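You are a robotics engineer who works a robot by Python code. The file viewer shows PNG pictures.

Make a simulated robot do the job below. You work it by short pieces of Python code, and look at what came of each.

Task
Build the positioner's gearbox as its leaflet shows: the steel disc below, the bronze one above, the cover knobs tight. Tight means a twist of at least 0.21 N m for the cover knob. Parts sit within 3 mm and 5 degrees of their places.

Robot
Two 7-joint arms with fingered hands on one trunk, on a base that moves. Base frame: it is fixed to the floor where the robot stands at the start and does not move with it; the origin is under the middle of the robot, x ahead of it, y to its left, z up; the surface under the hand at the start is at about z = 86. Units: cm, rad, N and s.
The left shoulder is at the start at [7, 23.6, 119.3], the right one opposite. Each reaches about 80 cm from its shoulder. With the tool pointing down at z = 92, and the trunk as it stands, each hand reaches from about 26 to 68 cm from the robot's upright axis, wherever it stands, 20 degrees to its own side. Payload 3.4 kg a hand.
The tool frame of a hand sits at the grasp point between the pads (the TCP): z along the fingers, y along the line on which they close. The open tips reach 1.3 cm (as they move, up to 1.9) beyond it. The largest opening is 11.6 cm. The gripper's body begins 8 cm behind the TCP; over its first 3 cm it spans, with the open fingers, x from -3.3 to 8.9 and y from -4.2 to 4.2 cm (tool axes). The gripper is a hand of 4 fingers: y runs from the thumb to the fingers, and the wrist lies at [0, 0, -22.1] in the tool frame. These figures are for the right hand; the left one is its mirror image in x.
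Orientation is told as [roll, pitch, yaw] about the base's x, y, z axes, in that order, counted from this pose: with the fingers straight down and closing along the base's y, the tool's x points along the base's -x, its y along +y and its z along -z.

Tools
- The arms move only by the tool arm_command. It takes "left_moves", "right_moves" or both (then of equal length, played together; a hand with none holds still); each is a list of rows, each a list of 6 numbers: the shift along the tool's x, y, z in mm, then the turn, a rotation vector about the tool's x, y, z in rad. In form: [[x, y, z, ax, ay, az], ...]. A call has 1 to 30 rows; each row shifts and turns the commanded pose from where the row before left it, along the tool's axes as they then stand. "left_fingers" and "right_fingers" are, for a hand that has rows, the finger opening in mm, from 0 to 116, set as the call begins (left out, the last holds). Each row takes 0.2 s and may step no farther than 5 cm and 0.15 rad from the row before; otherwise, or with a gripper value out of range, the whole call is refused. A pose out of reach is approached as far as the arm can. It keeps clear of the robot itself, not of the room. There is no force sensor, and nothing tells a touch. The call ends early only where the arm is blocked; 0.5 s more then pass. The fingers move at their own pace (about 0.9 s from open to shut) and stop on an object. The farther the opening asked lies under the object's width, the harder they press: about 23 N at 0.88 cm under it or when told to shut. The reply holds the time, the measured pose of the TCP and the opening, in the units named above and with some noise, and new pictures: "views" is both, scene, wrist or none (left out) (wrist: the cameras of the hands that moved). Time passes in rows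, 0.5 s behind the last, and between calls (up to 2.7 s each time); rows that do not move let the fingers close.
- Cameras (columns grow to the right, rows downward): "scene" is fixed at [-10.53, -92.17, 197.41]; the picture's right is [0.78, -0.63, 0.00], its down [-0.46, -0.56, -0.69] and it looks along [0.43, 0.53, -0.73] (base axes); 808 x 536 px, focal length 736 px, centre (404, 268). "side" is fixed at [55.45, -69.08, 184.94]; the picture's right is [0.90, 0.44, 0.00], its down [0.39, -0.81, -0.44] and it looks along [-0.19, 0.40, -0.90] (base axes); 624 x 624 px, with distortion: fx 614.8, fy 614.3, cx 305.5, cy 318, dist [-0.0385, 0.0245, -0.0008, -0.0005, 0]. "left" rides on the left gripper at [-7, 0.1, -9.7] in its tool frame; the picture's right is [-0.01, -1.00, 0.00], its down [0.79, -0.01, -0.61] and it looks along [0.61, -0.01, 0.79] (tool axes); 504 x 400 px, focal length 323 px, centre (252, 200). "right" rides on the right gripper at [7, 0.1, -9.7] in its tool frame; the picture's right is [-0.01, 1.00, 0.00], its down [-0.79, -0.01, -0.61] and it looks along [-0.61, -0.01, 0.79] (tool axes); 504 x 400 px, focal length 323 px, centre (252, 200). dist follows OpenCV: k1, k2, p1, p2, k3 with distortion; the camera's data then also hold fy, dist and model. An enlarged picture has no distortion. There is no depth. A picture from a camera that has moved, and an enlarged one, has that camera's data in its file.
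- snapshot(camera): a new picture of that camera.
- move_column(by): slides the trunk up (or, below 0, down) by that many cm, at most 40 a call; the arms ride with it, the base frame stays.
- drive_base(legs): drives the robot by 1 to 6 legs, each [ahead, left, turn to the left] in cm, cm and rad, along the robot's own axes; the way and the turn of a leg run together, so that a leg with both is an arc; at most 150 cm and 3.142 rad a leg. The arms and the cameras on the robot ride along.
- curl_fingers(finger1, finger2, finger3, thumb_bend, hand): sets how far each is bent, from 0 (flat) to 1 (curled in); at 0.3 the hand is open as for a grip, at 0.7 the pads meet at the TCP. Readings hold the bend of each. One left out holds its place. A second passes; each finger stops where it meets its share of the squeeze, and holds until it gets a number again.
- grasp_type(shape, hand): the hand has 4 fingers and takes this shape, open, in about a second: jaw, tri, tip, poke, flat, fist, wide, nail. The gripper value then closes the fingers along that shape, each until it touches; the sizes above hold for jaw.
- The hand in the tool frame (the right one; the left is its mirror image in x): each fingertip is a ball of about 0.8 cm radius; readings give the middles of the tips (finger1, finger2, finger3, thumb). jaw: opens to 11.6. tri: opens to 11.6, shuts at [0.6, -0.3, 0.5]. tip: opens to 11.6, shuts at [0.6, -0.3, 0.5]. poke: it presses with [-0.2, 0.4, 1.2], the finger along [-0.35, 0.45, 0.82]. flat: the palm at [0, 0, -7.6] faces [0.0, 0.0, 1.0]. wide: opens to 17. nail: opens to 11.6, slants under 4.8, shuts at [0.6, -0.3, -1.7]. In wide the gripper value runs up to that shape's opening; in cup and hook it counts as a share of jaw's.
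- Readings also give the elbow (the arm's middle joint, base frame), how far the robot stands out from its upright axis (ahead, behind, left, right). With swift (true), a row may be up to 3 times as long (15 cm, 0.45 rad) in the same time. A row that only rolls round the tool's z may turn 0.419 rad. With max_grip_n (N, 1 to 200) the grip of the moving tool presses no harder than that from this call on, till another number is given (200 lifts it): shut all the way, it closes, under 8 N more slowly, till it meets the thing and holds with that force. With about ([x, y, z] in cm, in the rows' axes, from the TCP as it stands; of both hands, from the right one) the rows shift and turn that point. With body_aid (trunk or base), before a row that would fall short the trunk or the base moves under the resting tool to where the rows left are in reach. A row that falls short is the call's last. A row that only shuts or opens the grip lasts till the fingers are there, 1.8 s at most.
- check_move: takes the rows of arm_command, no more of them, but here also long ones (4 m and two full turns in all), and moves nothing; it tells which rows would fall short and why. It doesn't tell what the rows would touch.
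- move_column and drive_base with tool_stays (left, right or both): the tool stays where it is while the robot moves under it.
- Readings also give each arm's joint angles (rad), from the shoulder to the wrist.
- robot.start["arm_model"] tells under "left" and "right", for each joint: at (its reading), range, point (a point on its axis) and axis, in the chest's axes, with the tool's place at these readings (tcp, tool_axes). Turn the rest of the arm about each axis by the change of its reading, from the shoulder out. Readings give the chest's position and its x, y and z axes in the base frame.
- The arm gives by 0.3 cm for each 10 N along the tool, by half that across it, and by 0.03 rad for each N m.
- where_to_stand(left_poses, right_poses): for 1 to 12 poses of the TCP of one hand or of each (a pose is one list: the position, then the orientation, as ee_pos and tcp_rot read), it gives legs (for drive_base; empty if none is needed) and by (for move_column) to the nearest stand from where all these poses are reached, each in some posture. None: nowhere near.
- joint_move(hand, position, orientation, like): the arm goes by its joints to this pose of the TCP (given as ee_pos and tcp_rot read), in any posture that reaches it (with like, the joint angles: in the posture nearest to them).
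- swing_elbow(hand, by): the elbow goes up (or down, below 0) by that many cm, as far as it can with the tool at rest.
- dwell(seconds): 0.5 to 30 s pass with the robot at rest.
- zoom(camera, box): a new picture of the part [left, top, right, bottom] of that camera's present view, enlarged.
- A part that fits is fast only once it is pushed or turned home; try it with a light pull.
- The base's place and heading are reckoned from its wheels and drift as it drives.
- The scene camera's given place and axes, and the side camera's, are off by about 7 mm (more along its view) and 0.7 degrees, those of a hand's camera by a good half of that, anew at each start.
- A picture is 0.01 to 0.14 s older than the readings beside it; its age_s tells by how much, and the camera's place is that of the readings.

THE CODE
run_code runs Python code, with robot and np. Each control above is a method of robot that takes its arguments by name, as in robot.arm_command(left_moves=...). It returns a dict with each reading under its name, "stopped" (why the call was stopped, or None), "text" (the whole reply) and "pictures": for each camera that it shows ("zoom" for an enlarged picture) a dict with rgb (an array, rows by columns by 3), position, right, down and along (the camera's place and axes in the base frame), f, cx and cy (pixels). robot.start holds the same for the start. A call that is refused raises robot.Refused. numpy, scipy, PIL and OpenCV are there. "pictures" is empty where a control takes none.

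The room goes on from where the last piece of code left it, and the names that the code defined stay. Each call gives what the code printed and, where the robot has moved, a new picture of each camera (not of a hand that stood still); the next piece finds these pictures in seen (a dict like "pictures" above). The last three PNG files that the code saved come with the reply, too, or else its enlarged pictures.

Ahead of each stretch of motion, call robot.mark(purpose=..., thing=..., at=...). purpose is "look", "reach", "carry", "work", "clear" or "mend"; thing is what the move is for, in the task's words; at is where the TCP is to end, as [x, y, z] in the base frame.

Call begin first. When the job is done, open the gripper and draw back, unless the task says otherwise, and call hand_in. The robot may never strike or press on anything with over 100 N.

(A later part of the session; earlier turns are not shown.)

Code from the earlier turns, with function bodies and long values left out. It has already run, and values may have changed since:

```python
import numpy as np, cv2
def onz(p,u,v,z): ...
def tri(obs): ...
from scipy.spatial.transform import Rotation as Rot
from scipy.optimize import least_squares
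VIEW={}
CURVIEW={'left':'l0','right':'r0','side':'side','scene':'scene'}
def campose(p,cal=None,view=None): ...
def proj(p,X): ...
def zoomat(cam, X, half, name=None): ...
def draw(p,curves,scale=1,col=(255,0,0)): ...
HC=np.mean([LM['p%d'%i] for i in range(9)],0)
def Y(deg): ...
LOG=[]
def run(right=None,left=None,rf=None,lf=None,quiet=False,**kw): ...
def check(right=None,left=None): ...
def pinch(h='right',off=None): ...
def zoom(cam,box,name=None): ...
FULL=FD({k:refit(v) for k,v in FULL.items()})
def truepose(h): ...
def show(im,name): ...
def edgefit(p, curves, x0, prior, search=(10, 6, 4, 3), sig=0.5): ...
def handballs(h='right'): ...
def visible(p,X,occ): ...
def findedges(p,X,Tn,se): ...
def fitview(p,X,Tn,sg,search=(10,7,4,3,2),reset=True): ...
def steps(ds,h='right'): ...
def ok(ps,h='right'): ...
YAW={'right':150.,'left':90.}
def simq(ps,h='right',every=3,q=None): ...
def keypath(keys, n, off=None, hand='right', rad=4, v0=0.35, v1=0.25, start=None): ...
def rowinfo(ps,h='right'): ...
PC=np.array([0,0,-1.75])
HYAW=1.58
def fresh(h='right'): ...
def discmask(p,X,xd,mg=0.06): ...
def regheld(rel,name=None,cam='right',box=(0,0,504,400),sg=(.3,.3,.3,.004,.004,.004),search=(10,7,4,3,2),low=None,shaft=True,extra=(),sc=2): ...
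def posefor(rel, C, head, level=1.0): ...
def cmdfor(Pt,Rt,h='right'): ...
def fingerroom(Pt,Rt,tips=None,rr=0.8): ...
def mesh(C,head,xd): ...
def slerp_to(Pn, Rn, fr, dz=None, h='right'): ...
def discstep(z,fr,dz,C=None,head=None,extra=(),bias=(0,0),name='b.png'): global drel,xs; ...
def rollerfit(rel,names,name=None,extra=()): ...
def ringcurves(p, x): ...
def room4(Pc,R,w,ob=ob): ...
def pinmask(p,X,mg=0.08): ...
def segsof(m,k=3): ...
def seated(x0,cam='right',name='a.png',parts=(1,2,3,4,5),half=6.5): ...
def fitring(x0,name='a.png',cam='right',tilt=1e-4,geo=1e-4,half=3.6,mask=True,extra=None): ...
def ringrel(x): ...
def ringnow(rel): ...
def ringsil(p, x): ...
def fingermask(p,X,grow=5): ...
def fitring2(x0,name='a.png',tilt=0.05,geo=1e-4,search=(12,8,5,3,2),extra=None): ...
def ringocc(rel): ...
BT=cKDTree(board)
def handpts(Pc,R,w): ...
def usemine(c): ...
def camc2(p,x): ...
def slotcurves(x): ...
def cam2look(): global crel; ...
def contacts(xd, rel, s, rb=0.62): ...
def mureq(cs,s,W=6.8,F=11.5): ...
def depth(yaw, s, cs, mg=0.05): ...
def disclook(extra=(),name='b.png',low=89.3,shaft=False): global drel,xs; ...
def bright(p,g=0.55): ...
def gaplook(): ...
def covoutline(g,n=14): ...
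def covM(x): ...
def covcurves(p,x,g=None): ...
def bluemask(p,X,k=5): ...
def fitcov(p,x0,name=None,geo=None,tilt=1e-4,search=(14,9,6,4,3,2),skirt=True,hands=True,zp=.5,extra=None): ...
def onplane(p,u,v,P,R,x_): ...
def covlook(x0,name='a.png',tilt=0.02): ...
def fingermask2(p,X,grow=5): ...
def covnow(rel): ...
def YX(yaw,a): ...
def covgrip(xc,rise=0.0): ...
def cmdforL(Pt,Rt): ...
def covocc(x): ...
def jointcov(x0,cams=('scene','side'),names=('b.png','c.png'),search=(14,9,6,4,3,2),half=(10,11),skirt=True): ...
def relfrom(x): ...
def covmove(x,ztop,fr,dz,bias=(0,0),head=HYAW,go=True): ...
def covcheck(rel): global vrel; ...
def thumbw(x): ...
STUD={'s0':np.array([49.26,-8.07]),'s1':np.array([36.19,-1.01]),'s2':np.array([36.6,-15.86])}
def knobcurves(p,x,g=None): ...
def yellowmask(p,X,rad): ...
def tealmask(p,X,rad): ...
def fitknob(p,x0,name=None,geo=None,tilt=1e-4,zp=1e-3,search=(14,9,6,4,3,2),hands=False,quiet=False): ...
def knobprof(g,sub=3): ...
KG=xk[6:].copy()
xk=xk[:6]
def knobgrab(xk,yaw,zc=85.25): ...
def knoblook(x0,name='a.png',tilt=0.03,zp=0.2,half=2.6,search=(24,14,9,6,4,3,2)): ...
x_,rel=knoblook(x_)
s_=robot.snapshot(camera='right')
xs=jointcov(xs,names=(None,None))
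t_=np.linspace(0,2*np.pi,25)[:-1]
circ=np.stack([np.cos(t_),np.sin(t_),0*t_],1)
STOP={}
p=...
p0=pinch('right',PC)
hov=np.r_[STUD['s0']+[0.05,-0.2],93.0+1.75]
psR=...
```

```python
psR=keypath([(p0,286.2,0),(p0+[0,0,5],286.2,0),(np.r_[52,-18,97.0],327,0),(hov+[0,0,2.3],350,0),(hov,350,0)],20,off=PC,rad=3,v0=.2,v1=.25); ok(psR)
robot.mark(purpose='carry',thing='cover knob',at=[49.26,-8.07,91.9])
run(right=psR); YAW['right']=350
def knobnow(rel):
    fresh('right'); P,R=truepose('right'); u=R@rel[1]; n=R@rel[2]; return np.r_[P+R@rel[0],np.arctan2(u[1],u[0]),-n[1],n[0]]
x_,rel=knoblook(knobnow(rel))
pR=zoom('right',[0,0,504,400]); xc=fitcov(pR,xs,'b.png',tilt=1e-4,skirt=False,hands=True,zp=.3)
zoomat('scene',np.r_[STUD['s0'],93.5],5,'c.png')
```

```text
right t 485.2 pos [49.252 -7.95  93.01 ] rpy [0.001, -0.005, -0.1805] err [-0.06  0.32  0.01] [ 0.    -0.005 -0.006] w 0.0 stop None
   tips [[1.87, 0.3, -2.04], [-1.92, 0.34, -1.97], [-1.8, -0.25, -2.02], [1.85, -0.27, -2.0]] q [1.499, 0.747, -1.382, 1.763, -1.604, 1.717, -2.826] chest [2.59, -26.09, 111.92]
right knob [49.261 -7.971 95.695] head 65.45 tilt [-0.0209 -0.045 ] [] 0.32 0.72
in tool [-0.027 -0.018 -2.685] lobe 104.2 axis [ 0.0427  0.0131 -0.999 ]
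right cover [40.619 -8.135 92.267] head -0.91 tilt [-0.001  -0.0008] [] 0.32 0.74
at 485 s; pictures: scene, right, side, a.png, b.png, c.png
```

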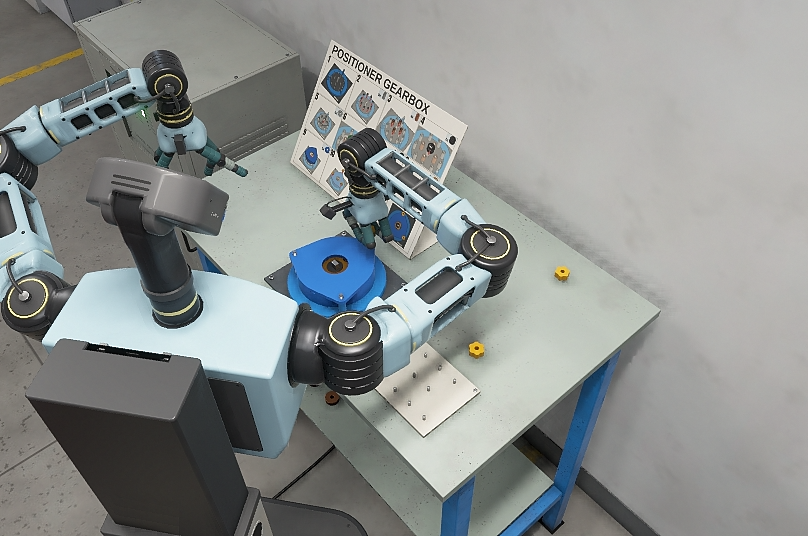

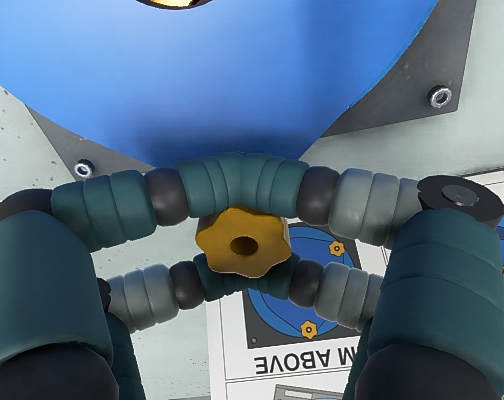

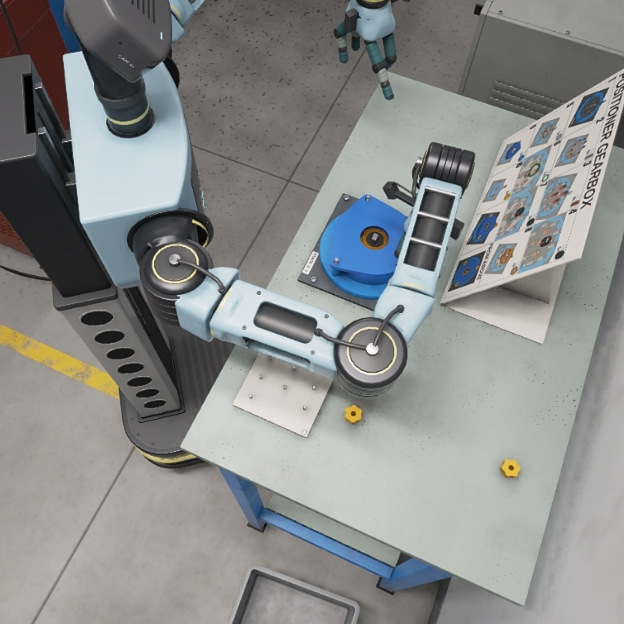

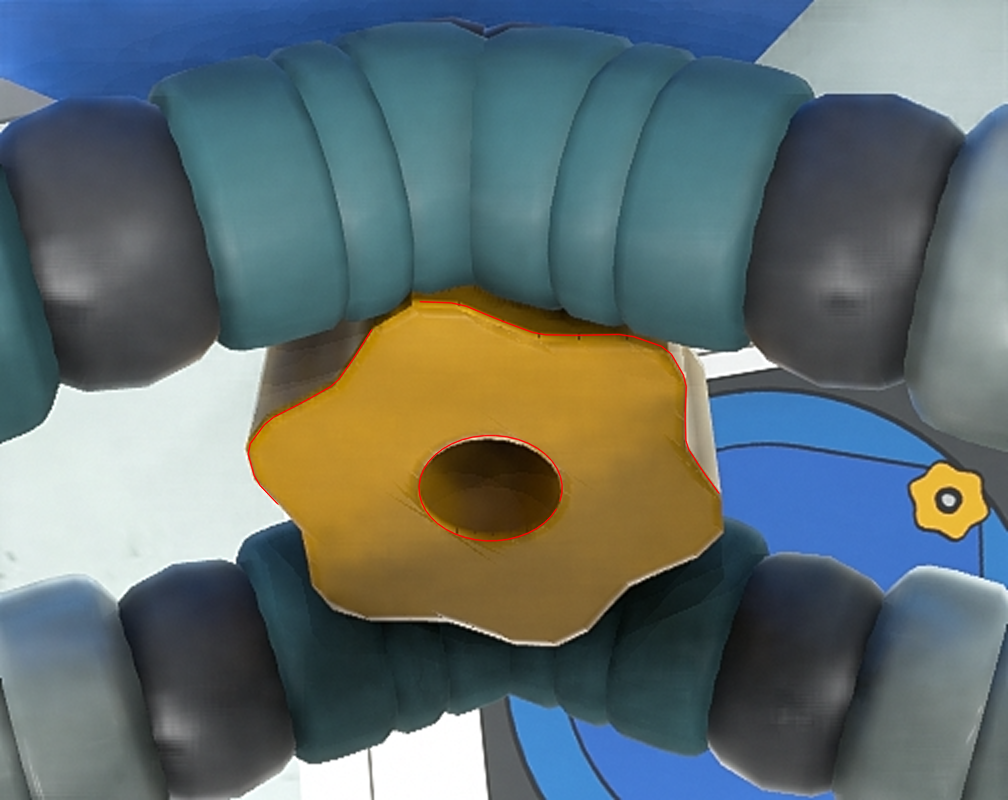

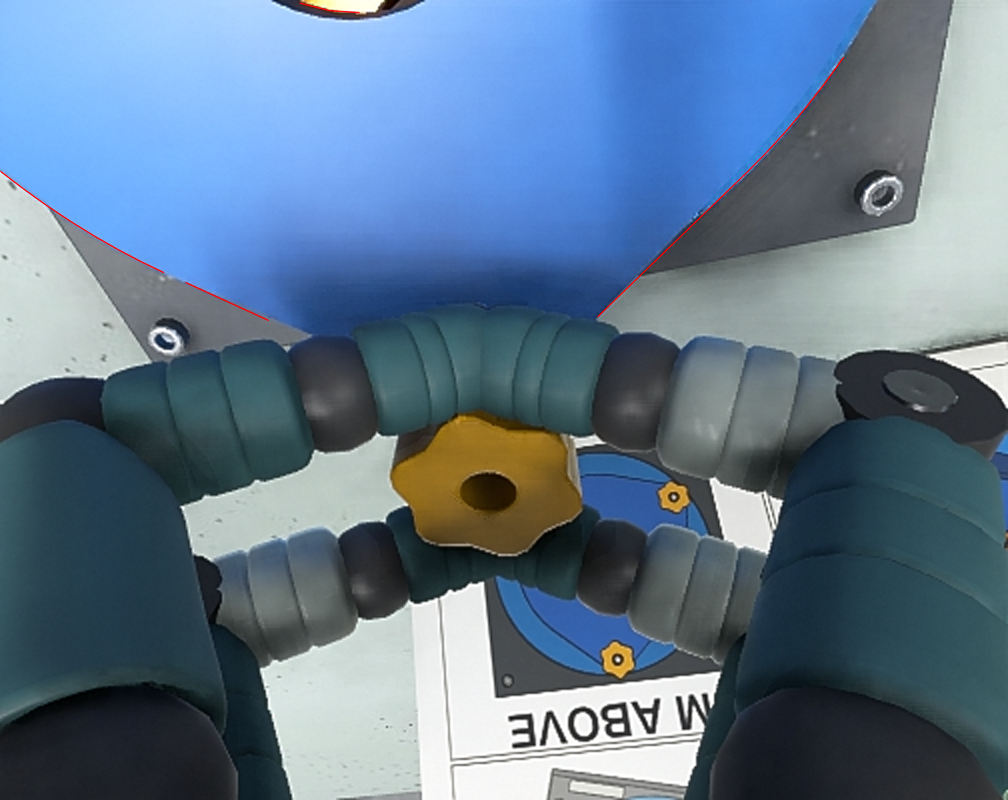

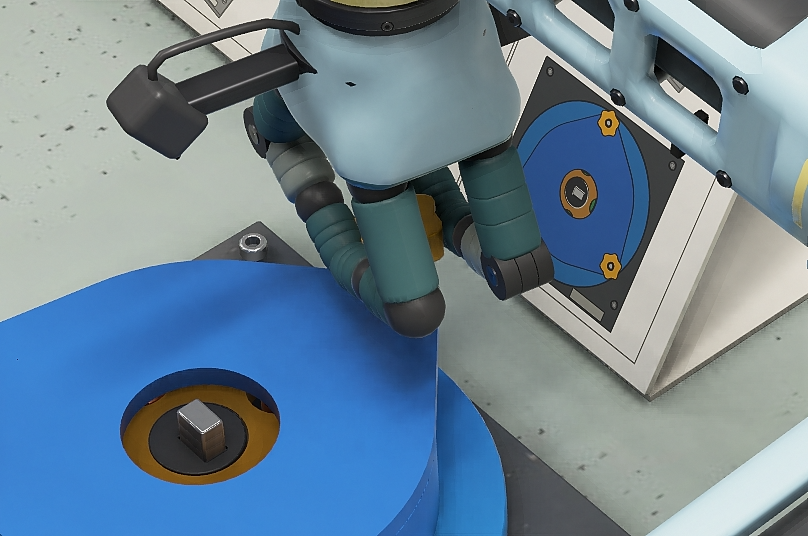

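```python
def fitknob(p,x0,name=None,geo=None,tilt=1e-4,zp=1e-3,search=(14,9,6,4,3,2),hands=False,quiet=False):
    x0=np.array(x0,float); cs=knobcurves(p,x0); o,_=campose(p); d=o-x0[:3]; d[2]=0; d/=np.linalg.norm(d)
    rad=cs[0]-x0[:3]; rad/=np.linalg.norm(rad,axis=1)[:,None]; near=rad@d
    occ=handballs('right') if hands else []
    vis=lambda c:visible(p,c,occ)&~tealmask(p,c,6)
    sg=[(0,s) for s in segsof(vis(cs[0])|((near<0.1)&visible(p,cs[0],occ)))]+[(1,s) for s in segsof(vis(cs[1]))]+[(2,s) for s in segsof(vis(cs[2])&(near>0.8)&yellowmask(p,cs[2],6))]
    cv=lambda x:(lambda cs:[cs[i][s] for i,s in sg])(knobcurves(p,x,x[6:] if geo else None))
    pr=np.array([.5,.5,zp,.2,tilt,tilt]); x1=x0[:6]
    if geo: pr=np.r_[pr,geo]; x1=np.r_[x1,KG]
    x,e,inl=edgefit(p,cv,x1,pr,search=search)
    if not quiet: print(p['cam'],'knob',x[:3].round(3),'head',np.degrees(x[3]).round(2),'tilt',x[4:6].round(4),x[6:].round(3),round(e,2),round(inl,2))
    if name: show(draw(p,cv(x),2 if p['rgb'].shape[1]<600 else 1),name)
    return x
x_,rel=knoblook(x_,tilt=.1,half=1.8)
x_,rel=knoblook(x_,None,tilt=.1,half=2.2)
```

```text
right knob [49.244 -7.973 95.724] head 65.31 tilt [ 0.0011 -0.0219] [] 0.17 0.85
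in tool [-0.01  -0.022 -2.714] lobe 104.3 axis [ 0.016  -0.0043 -0.9999]
right knob [49.245 -7.971 95.719] head 65.28 tilt [-0.0031 -0.0281] [] 0.35 0.74
in tool [-0.011 -0.02  -2.709] lobe 104.4 axis [ 0.0228 -0.0013 -0.9997]
at 485 s; pictures: a.png
```

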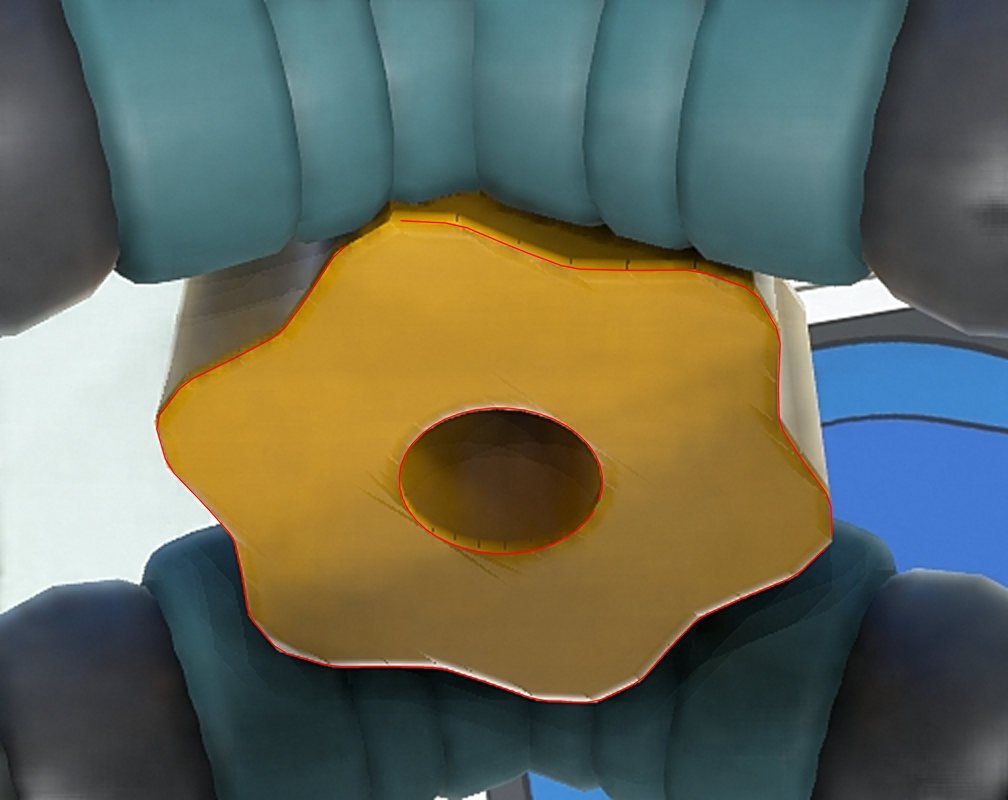

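```python
Mz=Rot.from_euler('z',HYAW,degrees=True).as_matrix()[:2,:2]
pS=zoomat('side',np.r_[HC[:2],87],16); pC=zoomat('scene',np.r_[HC[:2],87],12)
for uv in[(346,199),(436,231),(307,277)]: print(onz(FULL['side'],*uv,87.2).round(2), (Mz.T@(onz(FULL['side'],*uv,87.2)[:2]-HC[:2])).round(2))
show(pS['rgb'],'a.png'); show(pC['rgb'],'b.png')
```

```text
[31.34  0.64 87.2 ] [-9.09  9.21]
[49.72  1.37 87.2 ] [9.29 9.43]
[ 32.13 -18.41  87.2 ] [-8.83 -9.86]
at 485 s; pictures: a.png, b.png
```

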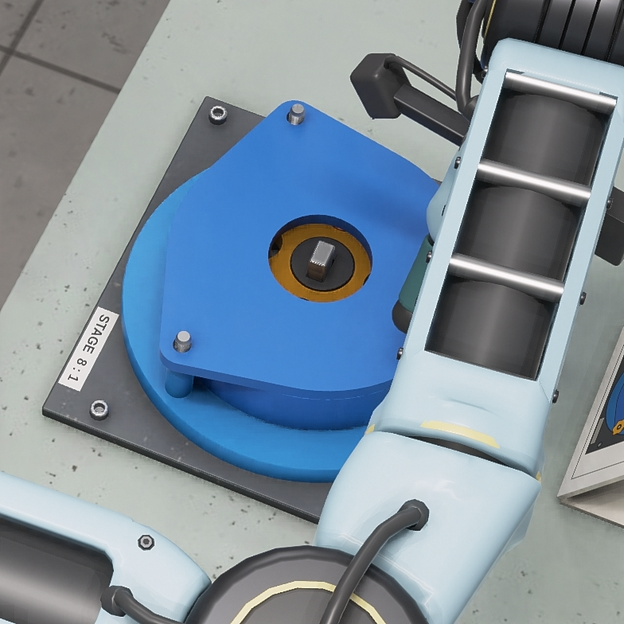

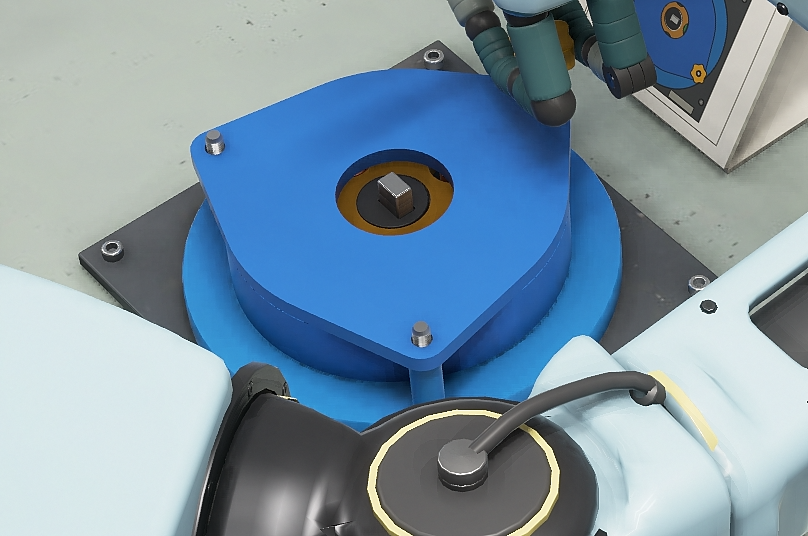

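```python
pC=zoomat('scene',np.r_[HC[:2],87],10.5)
def boltcentre(p,X0,r=0.25):
    x,e,inl=edgefit(p,lambda x:[np.r_[x[:2],X0[2]]+x[2]*circ],np.r_[X0[:2],r],np.array([.3,.3,.05]),search=(5,4,3,2)); return proj(p,np.r_[x[:2],X0[2]]),x,e,inl
def darkc(p,X0,rad=0.6):
    uv=proj(p,X0); s=np.linalg.norm(proj(p,X0+[0,0.01,0])-uv)*100; R_=int(rad*s*1.3); u,v=uv.astype(int); g=np.asarray(p['rgb']).astype(float).mean(2)[v-R_:v+R_+1,u-R_:u+R_+1]
    m=g>g.min()+0.5*(np.percentile(g,97)-g.min()); return g
ims=[]; OB={}
for k,X0,cams in[('nw',[31.34,0.64,87.2],('side','scene')),('sw',[32.13,-18.41,87.2],('side',)),('ne',[49.72,1.37,87.2],('scene',)),('se',[50.3,-17.8,87.2],('scene',))]:
    for c in cams:
        p=zoomat(c,np.array(X0),2); u,v=proj(p,np.array(X0)).astype(int); OB[k,c]=(p,u-40,v-40); im=cv2.resize(p['rgb'][v-40:v+40,u-40:u+40],None,fx=4,fy=4,interpolation=cv2.INTER_CUBIC); ims.append(im)
show(np.vstack([np.hstack(ims[:3]),np.hstack(ims[3:]+[ims[0]*0])]),'a.png')
```

```text
at 485 s; pictures: a.png
```

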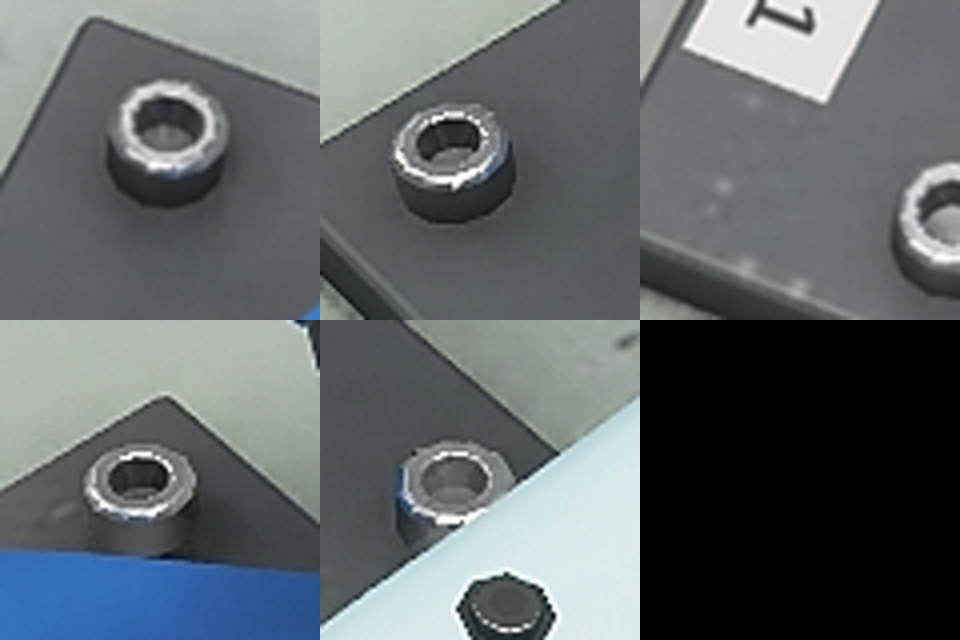

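```python
px={('nw','side'):(170,122),('nw','scene'):(130,141),('sw','side'):(313,213),('ne','scene'):(140,160),('se','scene'):(133,158)}
UV={k:(OB[k][0],OB[k][1]+v[0]/4,OB[k][2]+v[1]/4) for k,v in px.items()}
SG={'nw':(-1,1),'sw':(-1,-1),'ne':(1,1),'se':(1,-1)}
def boltpos(x,k): return np.r_[HC[:2]+x[3:5]+Rot.from_euler('z',HYAW+x[5],degrees=True).as_matrix()[:2,:2]@(np.array(SG[k])*x[:2]),x[2]]
so=least_squares(lambda x:np.r_[np.concatenate([proj(p,boltpos(x,k[0]))-[u,v] for k,(p,u,v) in UV.items()]),x[3:]/np.array([.05,.05,.2])*.3],[9.2,9.3,87.2,0,0,0]); print(so.x.round(3),so.fun.round(2))
BOLT={k:boltpos(so.x,k) for k in SG}
XCOV=xs.copy()
def regcov(h='right',name='b.png',search=(16,10,7,4,3,2),sg=(.4,.4,.4,.004,.004,.004),skip=()):
    fresh(h); VIEW.pop(CURVIEW[h],None); P0,R0_=truepose(h); p=zoom(h,[0,0,504,400]); occ=handballs(h); o,_=campose(p)
    for it in range(2):
        cs=covcurves(p,XCOV); L=[(c,visible(p,c,occ)&bluemask(p,c,14 if it==0 else 4)) for c in cs[:2]]
        for k,B in BOLT.items():
            c=B+0.27*circ; D=o-c; Q=c+D*((XCOV[2]-c[:,2])/D[:,2])[:,None]; hid=np.array([cv2.pointPolygonTest(((cs[0][:,:2]-HC[:2])*1.08).astype(np.float32),tuple((q_[:2]-HC[:2]).tolist()),False)>0 for q_ in Q]); L.append((c,visible(p,c,occ)&~hid))
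        for k,s in STUD.items():
            if k not in skip: c=np.r_[s,92.8]+0.296*circ; L.append((c,visible(p,c,occ)))
        X=np.vstack([c[m] for c,m in L]); Tn=np.vstack([np.gradient(c,axis=0)[m] for c,m in L]); Tn/=np.linalg.norm(Tn,axis=1)[:,None]
        v,r_,w=fitview(p,X,Tn,np.array(sg),search if it==0 else (3,2),reset=(it==0))
    P1,R1=truepose(h); print('reg',v.round(3),'n',len(X),'med',np.median(np.abs(r_[w>.3])).round(2),'inl',((np.abs(r_)<.8)&(w>.3)).mean().round(2),'tcp shift',(P1-P0).round(3),'rot',Rot.from_matrix(R1@R0_.T).as_rotvec().round(4))
    if name: show(draw(p,list(X),2),name)
regcov(skip=('s0',)); print(knobnow(rel).round(3), STUD['s0'])
```

```text
[ 9.145  9.709 86.338  0.565  0.646  1.74 ] [ 12.95   9.49   3.68   5.1  -14.2   -4.78 -10.92  -1.1    4.19  -7.66   3.39   3.88   2.61]
reg [-0.071 -0.111  0.159  0.001  0.011 -0.026] n 49 med 0.32 inl 0.69 tcp shift [ 0.013  0.052 -0.2  ] rot [-0.007   0.0023  0.0272]
[49.265 -7.9   95.519  1.167 -0.009 -0.026] [49.26 -8.07]
at 485 s; pictures: b.png
```

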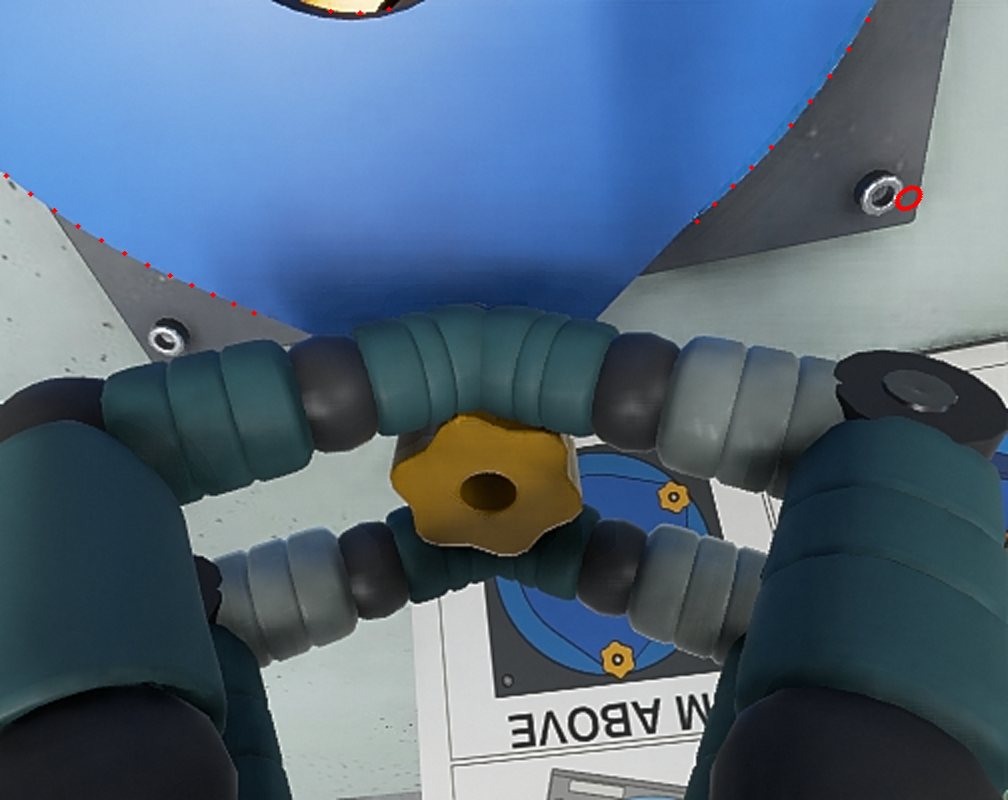

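```python
VIEW.pop(CURVIEW['right'],None)
print(tri([(p,u,v) for k,(p,u,v) in UV.items() if k[0]=='nw']) if True else '')
for k,(p,u,v) in UV.items(): 
    X=onz(p,u,v,87.2); print(k,X.round(2),(Mz.T@(X[:2]-HC[:2])).round(2))
```

```text
(array([31.2456,  1.0045, 87.2455]), [0.0035720725761328115, 0.0035720725761251926])
('nw', 'side') [31.23  1.04 87.2 ] [-9.19  9.61]
('nw', 'scene') [31.26  1.04 87.2 ] [-9.16  9.61]
('sw', 'side') [ 33.34 -18.3   87.2 ] [-7.62 -9.78]
('ne', 'scene') [49.61  1.52 87.2 ] [9.19 9.58]
('se', 'scene') [ 50.15 -17.59  87.2 ] [ 9.2  -9.53]
at 485 s; pictures: none, as the robot has not moved
```

```python
BOLT={k[0]:onz(p,u,v,87.245) for k,(p,u,v) in UV.items()}
def regcov(h='right',name='b.png',search=(16,10,7,4,3,2),sg=(.4,.4,.4,.004,.004,.004),skip=(),shrink=0.75):
    fresh(h); VIEW.pop(CURVIEW[h],None); P0,R0_=truepose(h); p=zoom(h,[0,0,504,400]); occ=[(c,r*shrink+.1) for c,r in handballs(h)]; o,_=campose(p)
    dens=lambda c:np.vstack([c[:-1]*(1-a)+c[1:]*a for a in(0,.5)]).reshape(2,-1,3).transpose(1,0,2).reshape(-1,3)
    for it in range(2):
        cs=covcurves(p,XCOV); L=[(c,visible(p,c,occ)&bluemask(p,c,14 if it==0 else 4)&~tealmask(p,c,4)) for c in map(dens,cs[:2])]
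        for k,B in BOLT.items():
            c=B+0.26*circ; D=o-c; Q=c+D*((XCOV[2]-c[:,2])/D[:,2])[:,None]; hid=np.array([cv2.pointPolygonTest(((cs[0][:,:2]-HC[:2])*1.03).astype(np.float32),tuple((q_[:2]-HC[:2]).tolist()),False)>0 for q_ in Q]); L.append((c,visible(p,c,occ)&~hid))
        for k,s in STUD.items():
            if k not in skip: c=np.r_[s,92.8]+0.296*circ; L.append((c,visible(p,c,occ)))
        X=np.vstack([c[m] for c,m in L]); Tn=np.vstack([np.gradient(c,axis=0)[m] for c,m in L]); Tn/=np.linalg.norm(Tn,axis=1)[:,None]
        v,r_,w=fitview(p,X,Tn,np.array(sg),search if it==0 else (3,2),reset=(it==0))
    P1,R1=truepose(h); print('reg',v.round(3),'n',len(X),'med',np.median(np.abs(r_[w>.3])).round(2),'inl',((np.abs(r_)<.8)&(w>.3)).mean().round(2),'tcp shift',(P1-P0).round(3),'rot',Rot.from_matrix(R1@R0_.T).as_rotvec().round(4))
    if name: show(draw(p,list(X),2),name)
p=zoom('right',[0,0,504,400]); VIEW.pop(CURVIEW['right'],None)
show(draw(p,[B+0.26*circ for B in BOLT.values()]+covcurves(p,XCOV)[:2],2),'a.png')
regcov(skip=('s0',),search=(7,4,3,2)); print(knobnow(rel).round(3), STUD['s0'])
```

```text
reg [-0.381 -0.21  -0.072 -0.013  0.014  0.003] n 111 med 0.19 inl 0.81 tcp shift [-0.124 -0.197  0.02 ] rot [ 0.0103 -0.0153  0.0058]
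[49.08  -8.195 95.738  1.145  0.007 -0.043] [49.26 -8.07]
at 485 s; pictures: a.png, b.png
```

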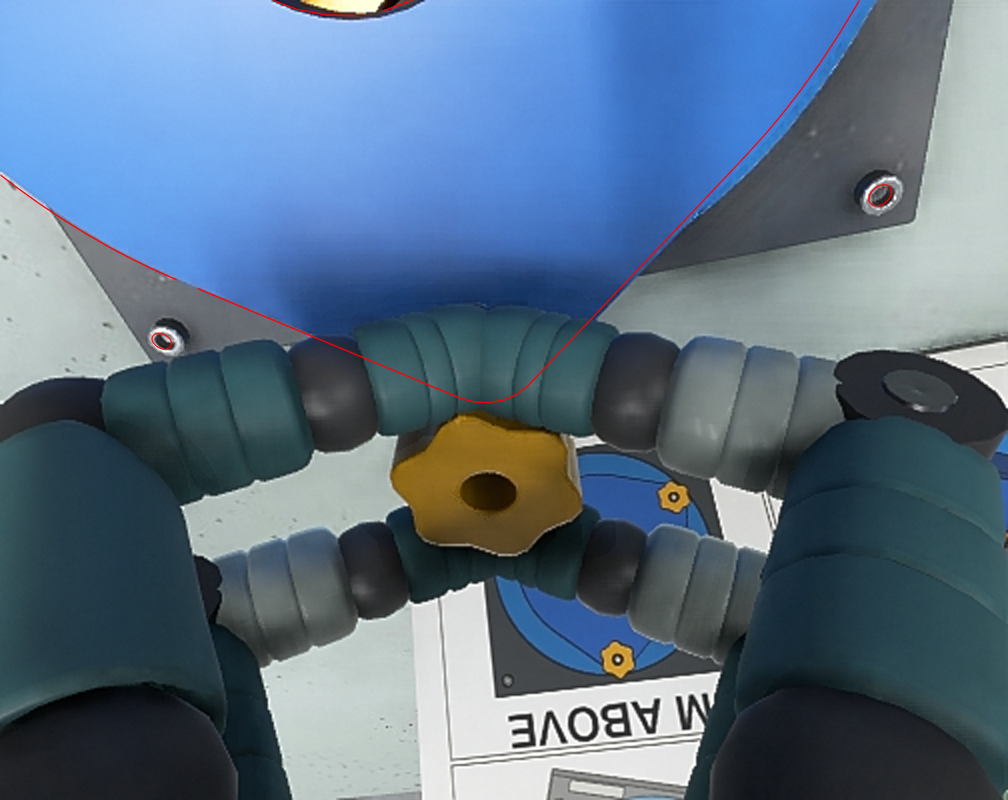

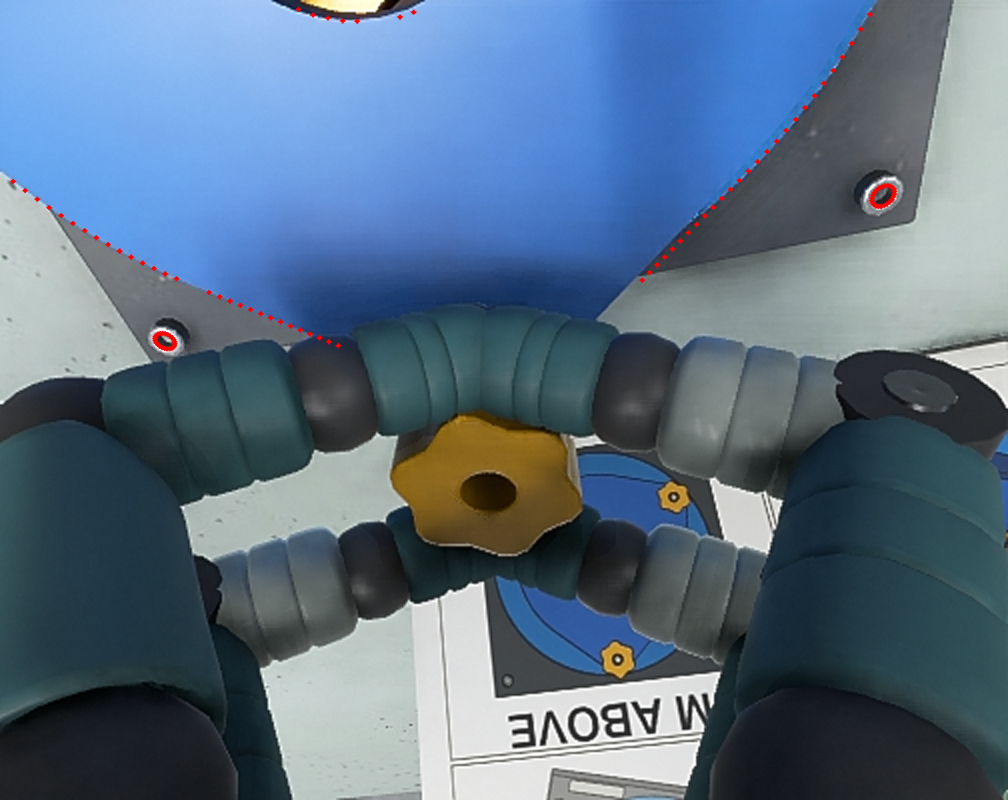

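```python
pS=zoomat('side',np.r_[HC[:2],88],12); th=np.radians(np.linspace(130,185,25)); th2=np.radians(np.linspace(95,112,8))
ring=lambda r,z,th:np.r_[HC[:2],z]+r*np.stack([np.cos(th),np.sin(th),0*th],1)
x,e,inl=edgefit(pS,lambda x:[ring(x[0],88.05,np.radians(np.linspace(140,190,25)))],[10.0],np.array([.3]),search=(10,6,3,2)); print(x,e,inl)
x2,e,inl=edgefit(pC,lambda x:[ring(x[0],88.05,np.radians(np.linspace(-40,-10,25))),ring(x[0],88.05,np.radians(np.linspace(128,140,10)))],[10.0],np.array([.3]),search=(10,6,3,2)); print(x2,e,inl)
RFL=float((x[0]+x2[0])/2)
def regcov(h='right',name='b.png',search=(4,3,2),sg=(.2,.2,.2,.003,.003,.004),skip=(),shrink=0.85,pre=None):
    fresh(h); VIEW.pop(CURVIEW[h],None); P0,R0_=truepose(h); p=zoom(h,[0,0,504,400]); occ=[(c,r*shrink+.1) for c,r in handballs(h)]; o,_=campose(p)
    dens=lambda c:np.vstack([c[:-1]*(1-a)+c[1:]*a for a in(0,.5)]).reshape(2,-1,3).transpose(1,0,2).reshape(-1,3)
    for it in range(2):
        cs=covcurves(p,XCOV); poly=((cs[0][:,:2]-HC[:2])*1.02).astype(np.float32)
        def hid(c):
            D=o-c; Q=c+D*((XCOV[2]-c[:,2])/D[:,2])[:,None]; return np.array([cv2.pointPolygonTest(poly,tuple((q_[:2]-HC[:2]).tolist()),False)>0 for q_ in Q])
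        L=[]
        for c in map(dens,cs[:2]):
            D=c-o; G=c+D*((88.05-c[:,2])/D[:,2])[:,None]; rr=np.linalg.norm(G[:,:2]-HC[:2],axis=1)
            L.append((c,visible(p,c,occ)&bluemask(p,c,8 if it==0 else 4)&~tealmask(p,c,4)&~((rr>RFL-0.5)&(rr<RFL+0.35))))
        c=ring(RFL,88.05,np.linspace(0,2*np.pi,160)); far=((c[:,:2]-HC[:2])*(o[:2]-c[:,:2])).sum(1)<0; L.append((c,visible(p,c,occ)&~hid(c)&far&~tealmask(p,c,4)))
        for k,B in BOLT.items(): c=B+0.26*circ; L.append((c,visible(p,c,occ)&~hid(c)))
        for k,s in STUD.items():
            if k not in skip: c=np.r_[s,92.8]+0.296*circ; L.append((c,visible(p,c,occ)))
        X=np.vstack([c[m] for c,m in L]); Tn=np.vstack([np.gradient(c,axis=0)[m] for c,m in L]); Tn/=np.linalg.norm(Tn,axis=1)[:,None]
        v,r_,w=fitview(p,X,Tn,np.array(sg),search if it==0 else (2,2),reset=(it==0))
    P1,R1=truepose(h); print('reg',v.round(3),'n',len(X),'med',np.median(np.abs(r_[w>.3])).round(2),'inl',((np.abs(r_)<.8)&(w>.3)).mean().round(2),'tcp shift',(P1-P0).round(3),'rot',Rot.from_matrix(R1@R0_.T).as_rotvec().round(4))
    if name: show(draw(p,list(X),2),name)
regcov(skip=('s0',)); print(knobnow(rel).round(3), STUD['s0'])
```

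```text
[10.0524] 0.6851928919500859 0.32
[9.75] 0.19382663754950763 0.9428571428571428
reg [-0.159 -0.052 -0.164 -0.009  0.005  0.011] n 99 med 0.32 inl 0.86 tcp shift [-0.076 -0.08   0.157] rot [ 0.009  -0.0105 -0.0052]
[49.139 -8.075 95.876  1.134  0.006 -0.039] [49.26 -8.07]
at 485 s; pictures: b.png
```

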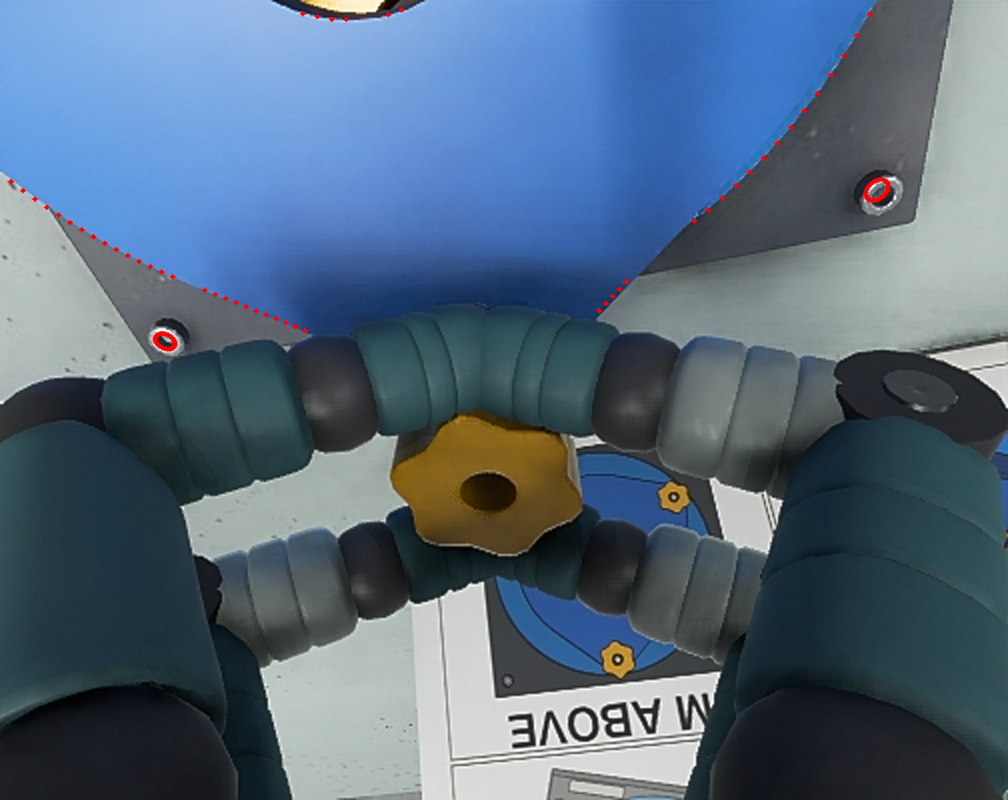

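```python
def regcov(h='right',name='b.png',search=(9,6,4,3,2),sg=(.2,.2,.2,.003,.003,.004),skip=(),shrink=0.85,knobs={}):
    fresh(h); view=CURVIEW[h]; VIEW.pop(view,None); P0,R0_=truepose(h); occ=[(c,r*shrink+.1) for c,r in handballs(h)]+[(np.r_[STUD[k],z],1.7) for k in knobs for z in (92.7,93.4)]; sg=np.array(sg)
    PZ=[zoom(h,[u,v,u+252,v+200]) for v in(0,200) for u in(0,252)]; o,_=campose(PZ[0]); v=np.zeros(6); VIEW[view]=v
    dens=lambda c:np.vstack([c[:-1]*(1-a)+c[1:]*a for a in(0,.33,.67)]).reshape(3,-1,3).transpose(1,0,2).reshape(-1,3)
    cs=covcurves(PZ[0],XCOV); poly=((cs[0][:,:2]-HC[:2])*1.02).astype(np.float32)
    def hid(c):
        D=o-c; Q=c+D*((XCOV[2]-c[:,2])/D[:,2])[:,None]; return np.array([cv2.pointPolygonTest(poly,tuple((q_[:2]-HC[:2]).tolist()),False)>0 for q_ in Q])
    S=[]
    for p in PZ:
        L=[]
        for j,c in enumerate(map(dens,cs[:2])):
            D=c-o; G=c+D*((88.05-c[:,2])/D[:,2])[:,None]; rr=np.linalg.norm(G[:,:2]-HC[:2],axis=1); facing=((c[:,:2]-HC[:2])*(o[:2]-c[:,:2])).sum(1)>0
            L.append((c,visible(p,c,occ)&bluemask(p,c,12)&~tealmask(p,c,8)&(((rr>10.3)|(rr<9.0)) if j==0 else facing)))
        for k,B in BOLT.items(): c=B+0.26*circ; L.append((c,visible(p,c,occ)&~hid(c)))
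        for k,s in STUD.items():
            if k not in skip and k not in knobs: c=np.r_[s,92.8]+0.296*circ; L.append((c,visible(p,c,occ)))
        X=np.vstack([c[m] for c,m in L]); Tn=np.vstack([np.gradient(c,axis=0)[m] for c,m in L])
        if len(X): S.append((p,X,Tn/np.linalg.norm(Tn,axis=1)[:,None]))
    for se in search:
        D=[findedges(p,X,Tn,se) for p,X,Tn in S]
        def f(v):
            VIEW[view]=v; return np.concatenate([w*((proj(p,X)-E)*N).sum(1)/1.0 for (p,X,Tn),(E,N,w) in zip(S,D)]+[v/sg])
        so=least_squares(f,v,loss='cauchy',f_scale=max(1.2,se/2),x_scale=sg); v=so.x; r_=np.abs(f(v)[:-6])
    P1,R1=truepose(h); print('reg',v.round(3),'n',len(r_),'med',np.median(r_).round(2),'inl',(r_<1).mean().round(2),'tcp shift',(P1-P0).round(3),'rot',Rot.from_matrix(R1@R0_.T).as_rotvec().round(4))
    if name:
        ims=[]
        for p in PZ: 
            Xs=[X for p_,X,_ in S if p_ is p]; ims.append(draw(p,list(Xs[0]) if Xs else [],1))
        show(np.vstack([np.hstack(ims[:2]),np.hstack(ims[2:])]),name)
regcov(skip=('s0',)); print(knobnow(rel).round(3), STUD['s0'])
```

```text
reg [-0.085 -0.011 -0.017  0.001  0.    -0.   ] n 92 med 0.25 inl 0.96 tcp shift [-0.039 -0.076  0.003] rot [0.0002 0.0005 0.0003]
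[49.207 -8.048 95.722  1.14  -0.003 -0.028] [49.26 -8.07]
at 485 s; pictures: b.png
```

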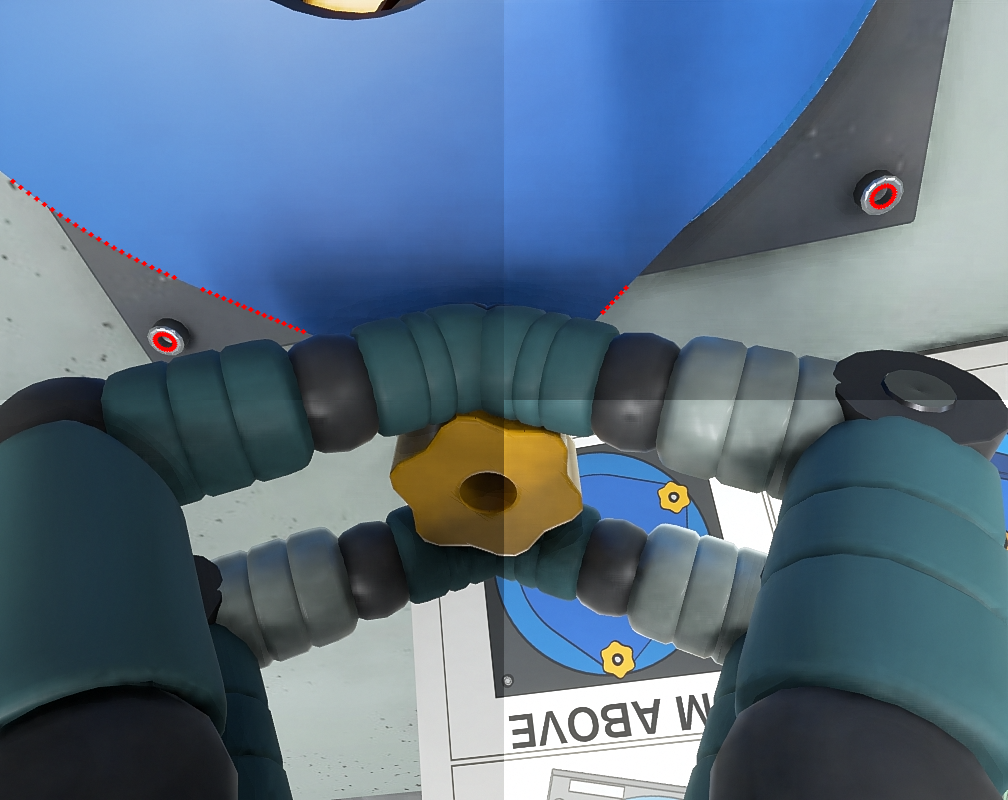

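```python
run(right=steps([[0.02,-0.01,-0.45],[0.03,-0.02,-0.95],[0.03,-0.02,-1.3],[0.03,-0.02,-1.5],[0.03,-0.02,-1.62]]))
def klook(k,name='a.png',reg='b.png',knobs=None):
    global x_,rel
    regcov(skip=(k,),name=reg,knobs=DONE); x_,rel=knoblook(knobnow(rel),name,tilt=.05,half=2.0); print('off stud',(x_[:2]-STUD[k]).round(3),'bottom',round(x_[2]-1.73,2),'tcp',truepose('right')[0].round(2))
DONE={}
klook('s0'); zoomat('scene',np.r_[STUD['s0'],93.5],5,'c.png')
```

```text
right t 486.8 pos [49.301 -8.111 91.61 ] rpy [0.001, -0.005, -0.1805] err [-0.04  0.18  0.23] [ 0.    -0.005 -0.006] w 0.0 stop None
   tips [[1.87, 0.3, -2.04], [-1.92, 0.34, -1.97], [-1.89, -0.22, -2.02], [1.85, -0.27, -2.0]] q [1.475, 0.752, -1.396, 1.765, -1.627, 1.691, -2.833] chest [2.55, -26.21, 111.94]
reg [ 0.045 -0.192 -0.036 -0.016  0.002 -0.007] n 59 med 0.25 inl 0.98 tcp shift [-0.005  0.069  0.028] rot [-0.0059 -0.0155  0.0068]
right knob [49.256 -8.024 94.362] head 65.54 tilt [-0.0077 -0.0205] [] 0.28 0.75
in tool [-0.016  0.005 -2.724] lobe 104.5 axis [-0.0001  0.0022 -1.    ]
off stud [-0.004  0.046] bottom 92.63 tcp [49.3  -8.04 91.64]
at 487 s; pictures: scene, right, side, b.png, a.png, c.png
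```

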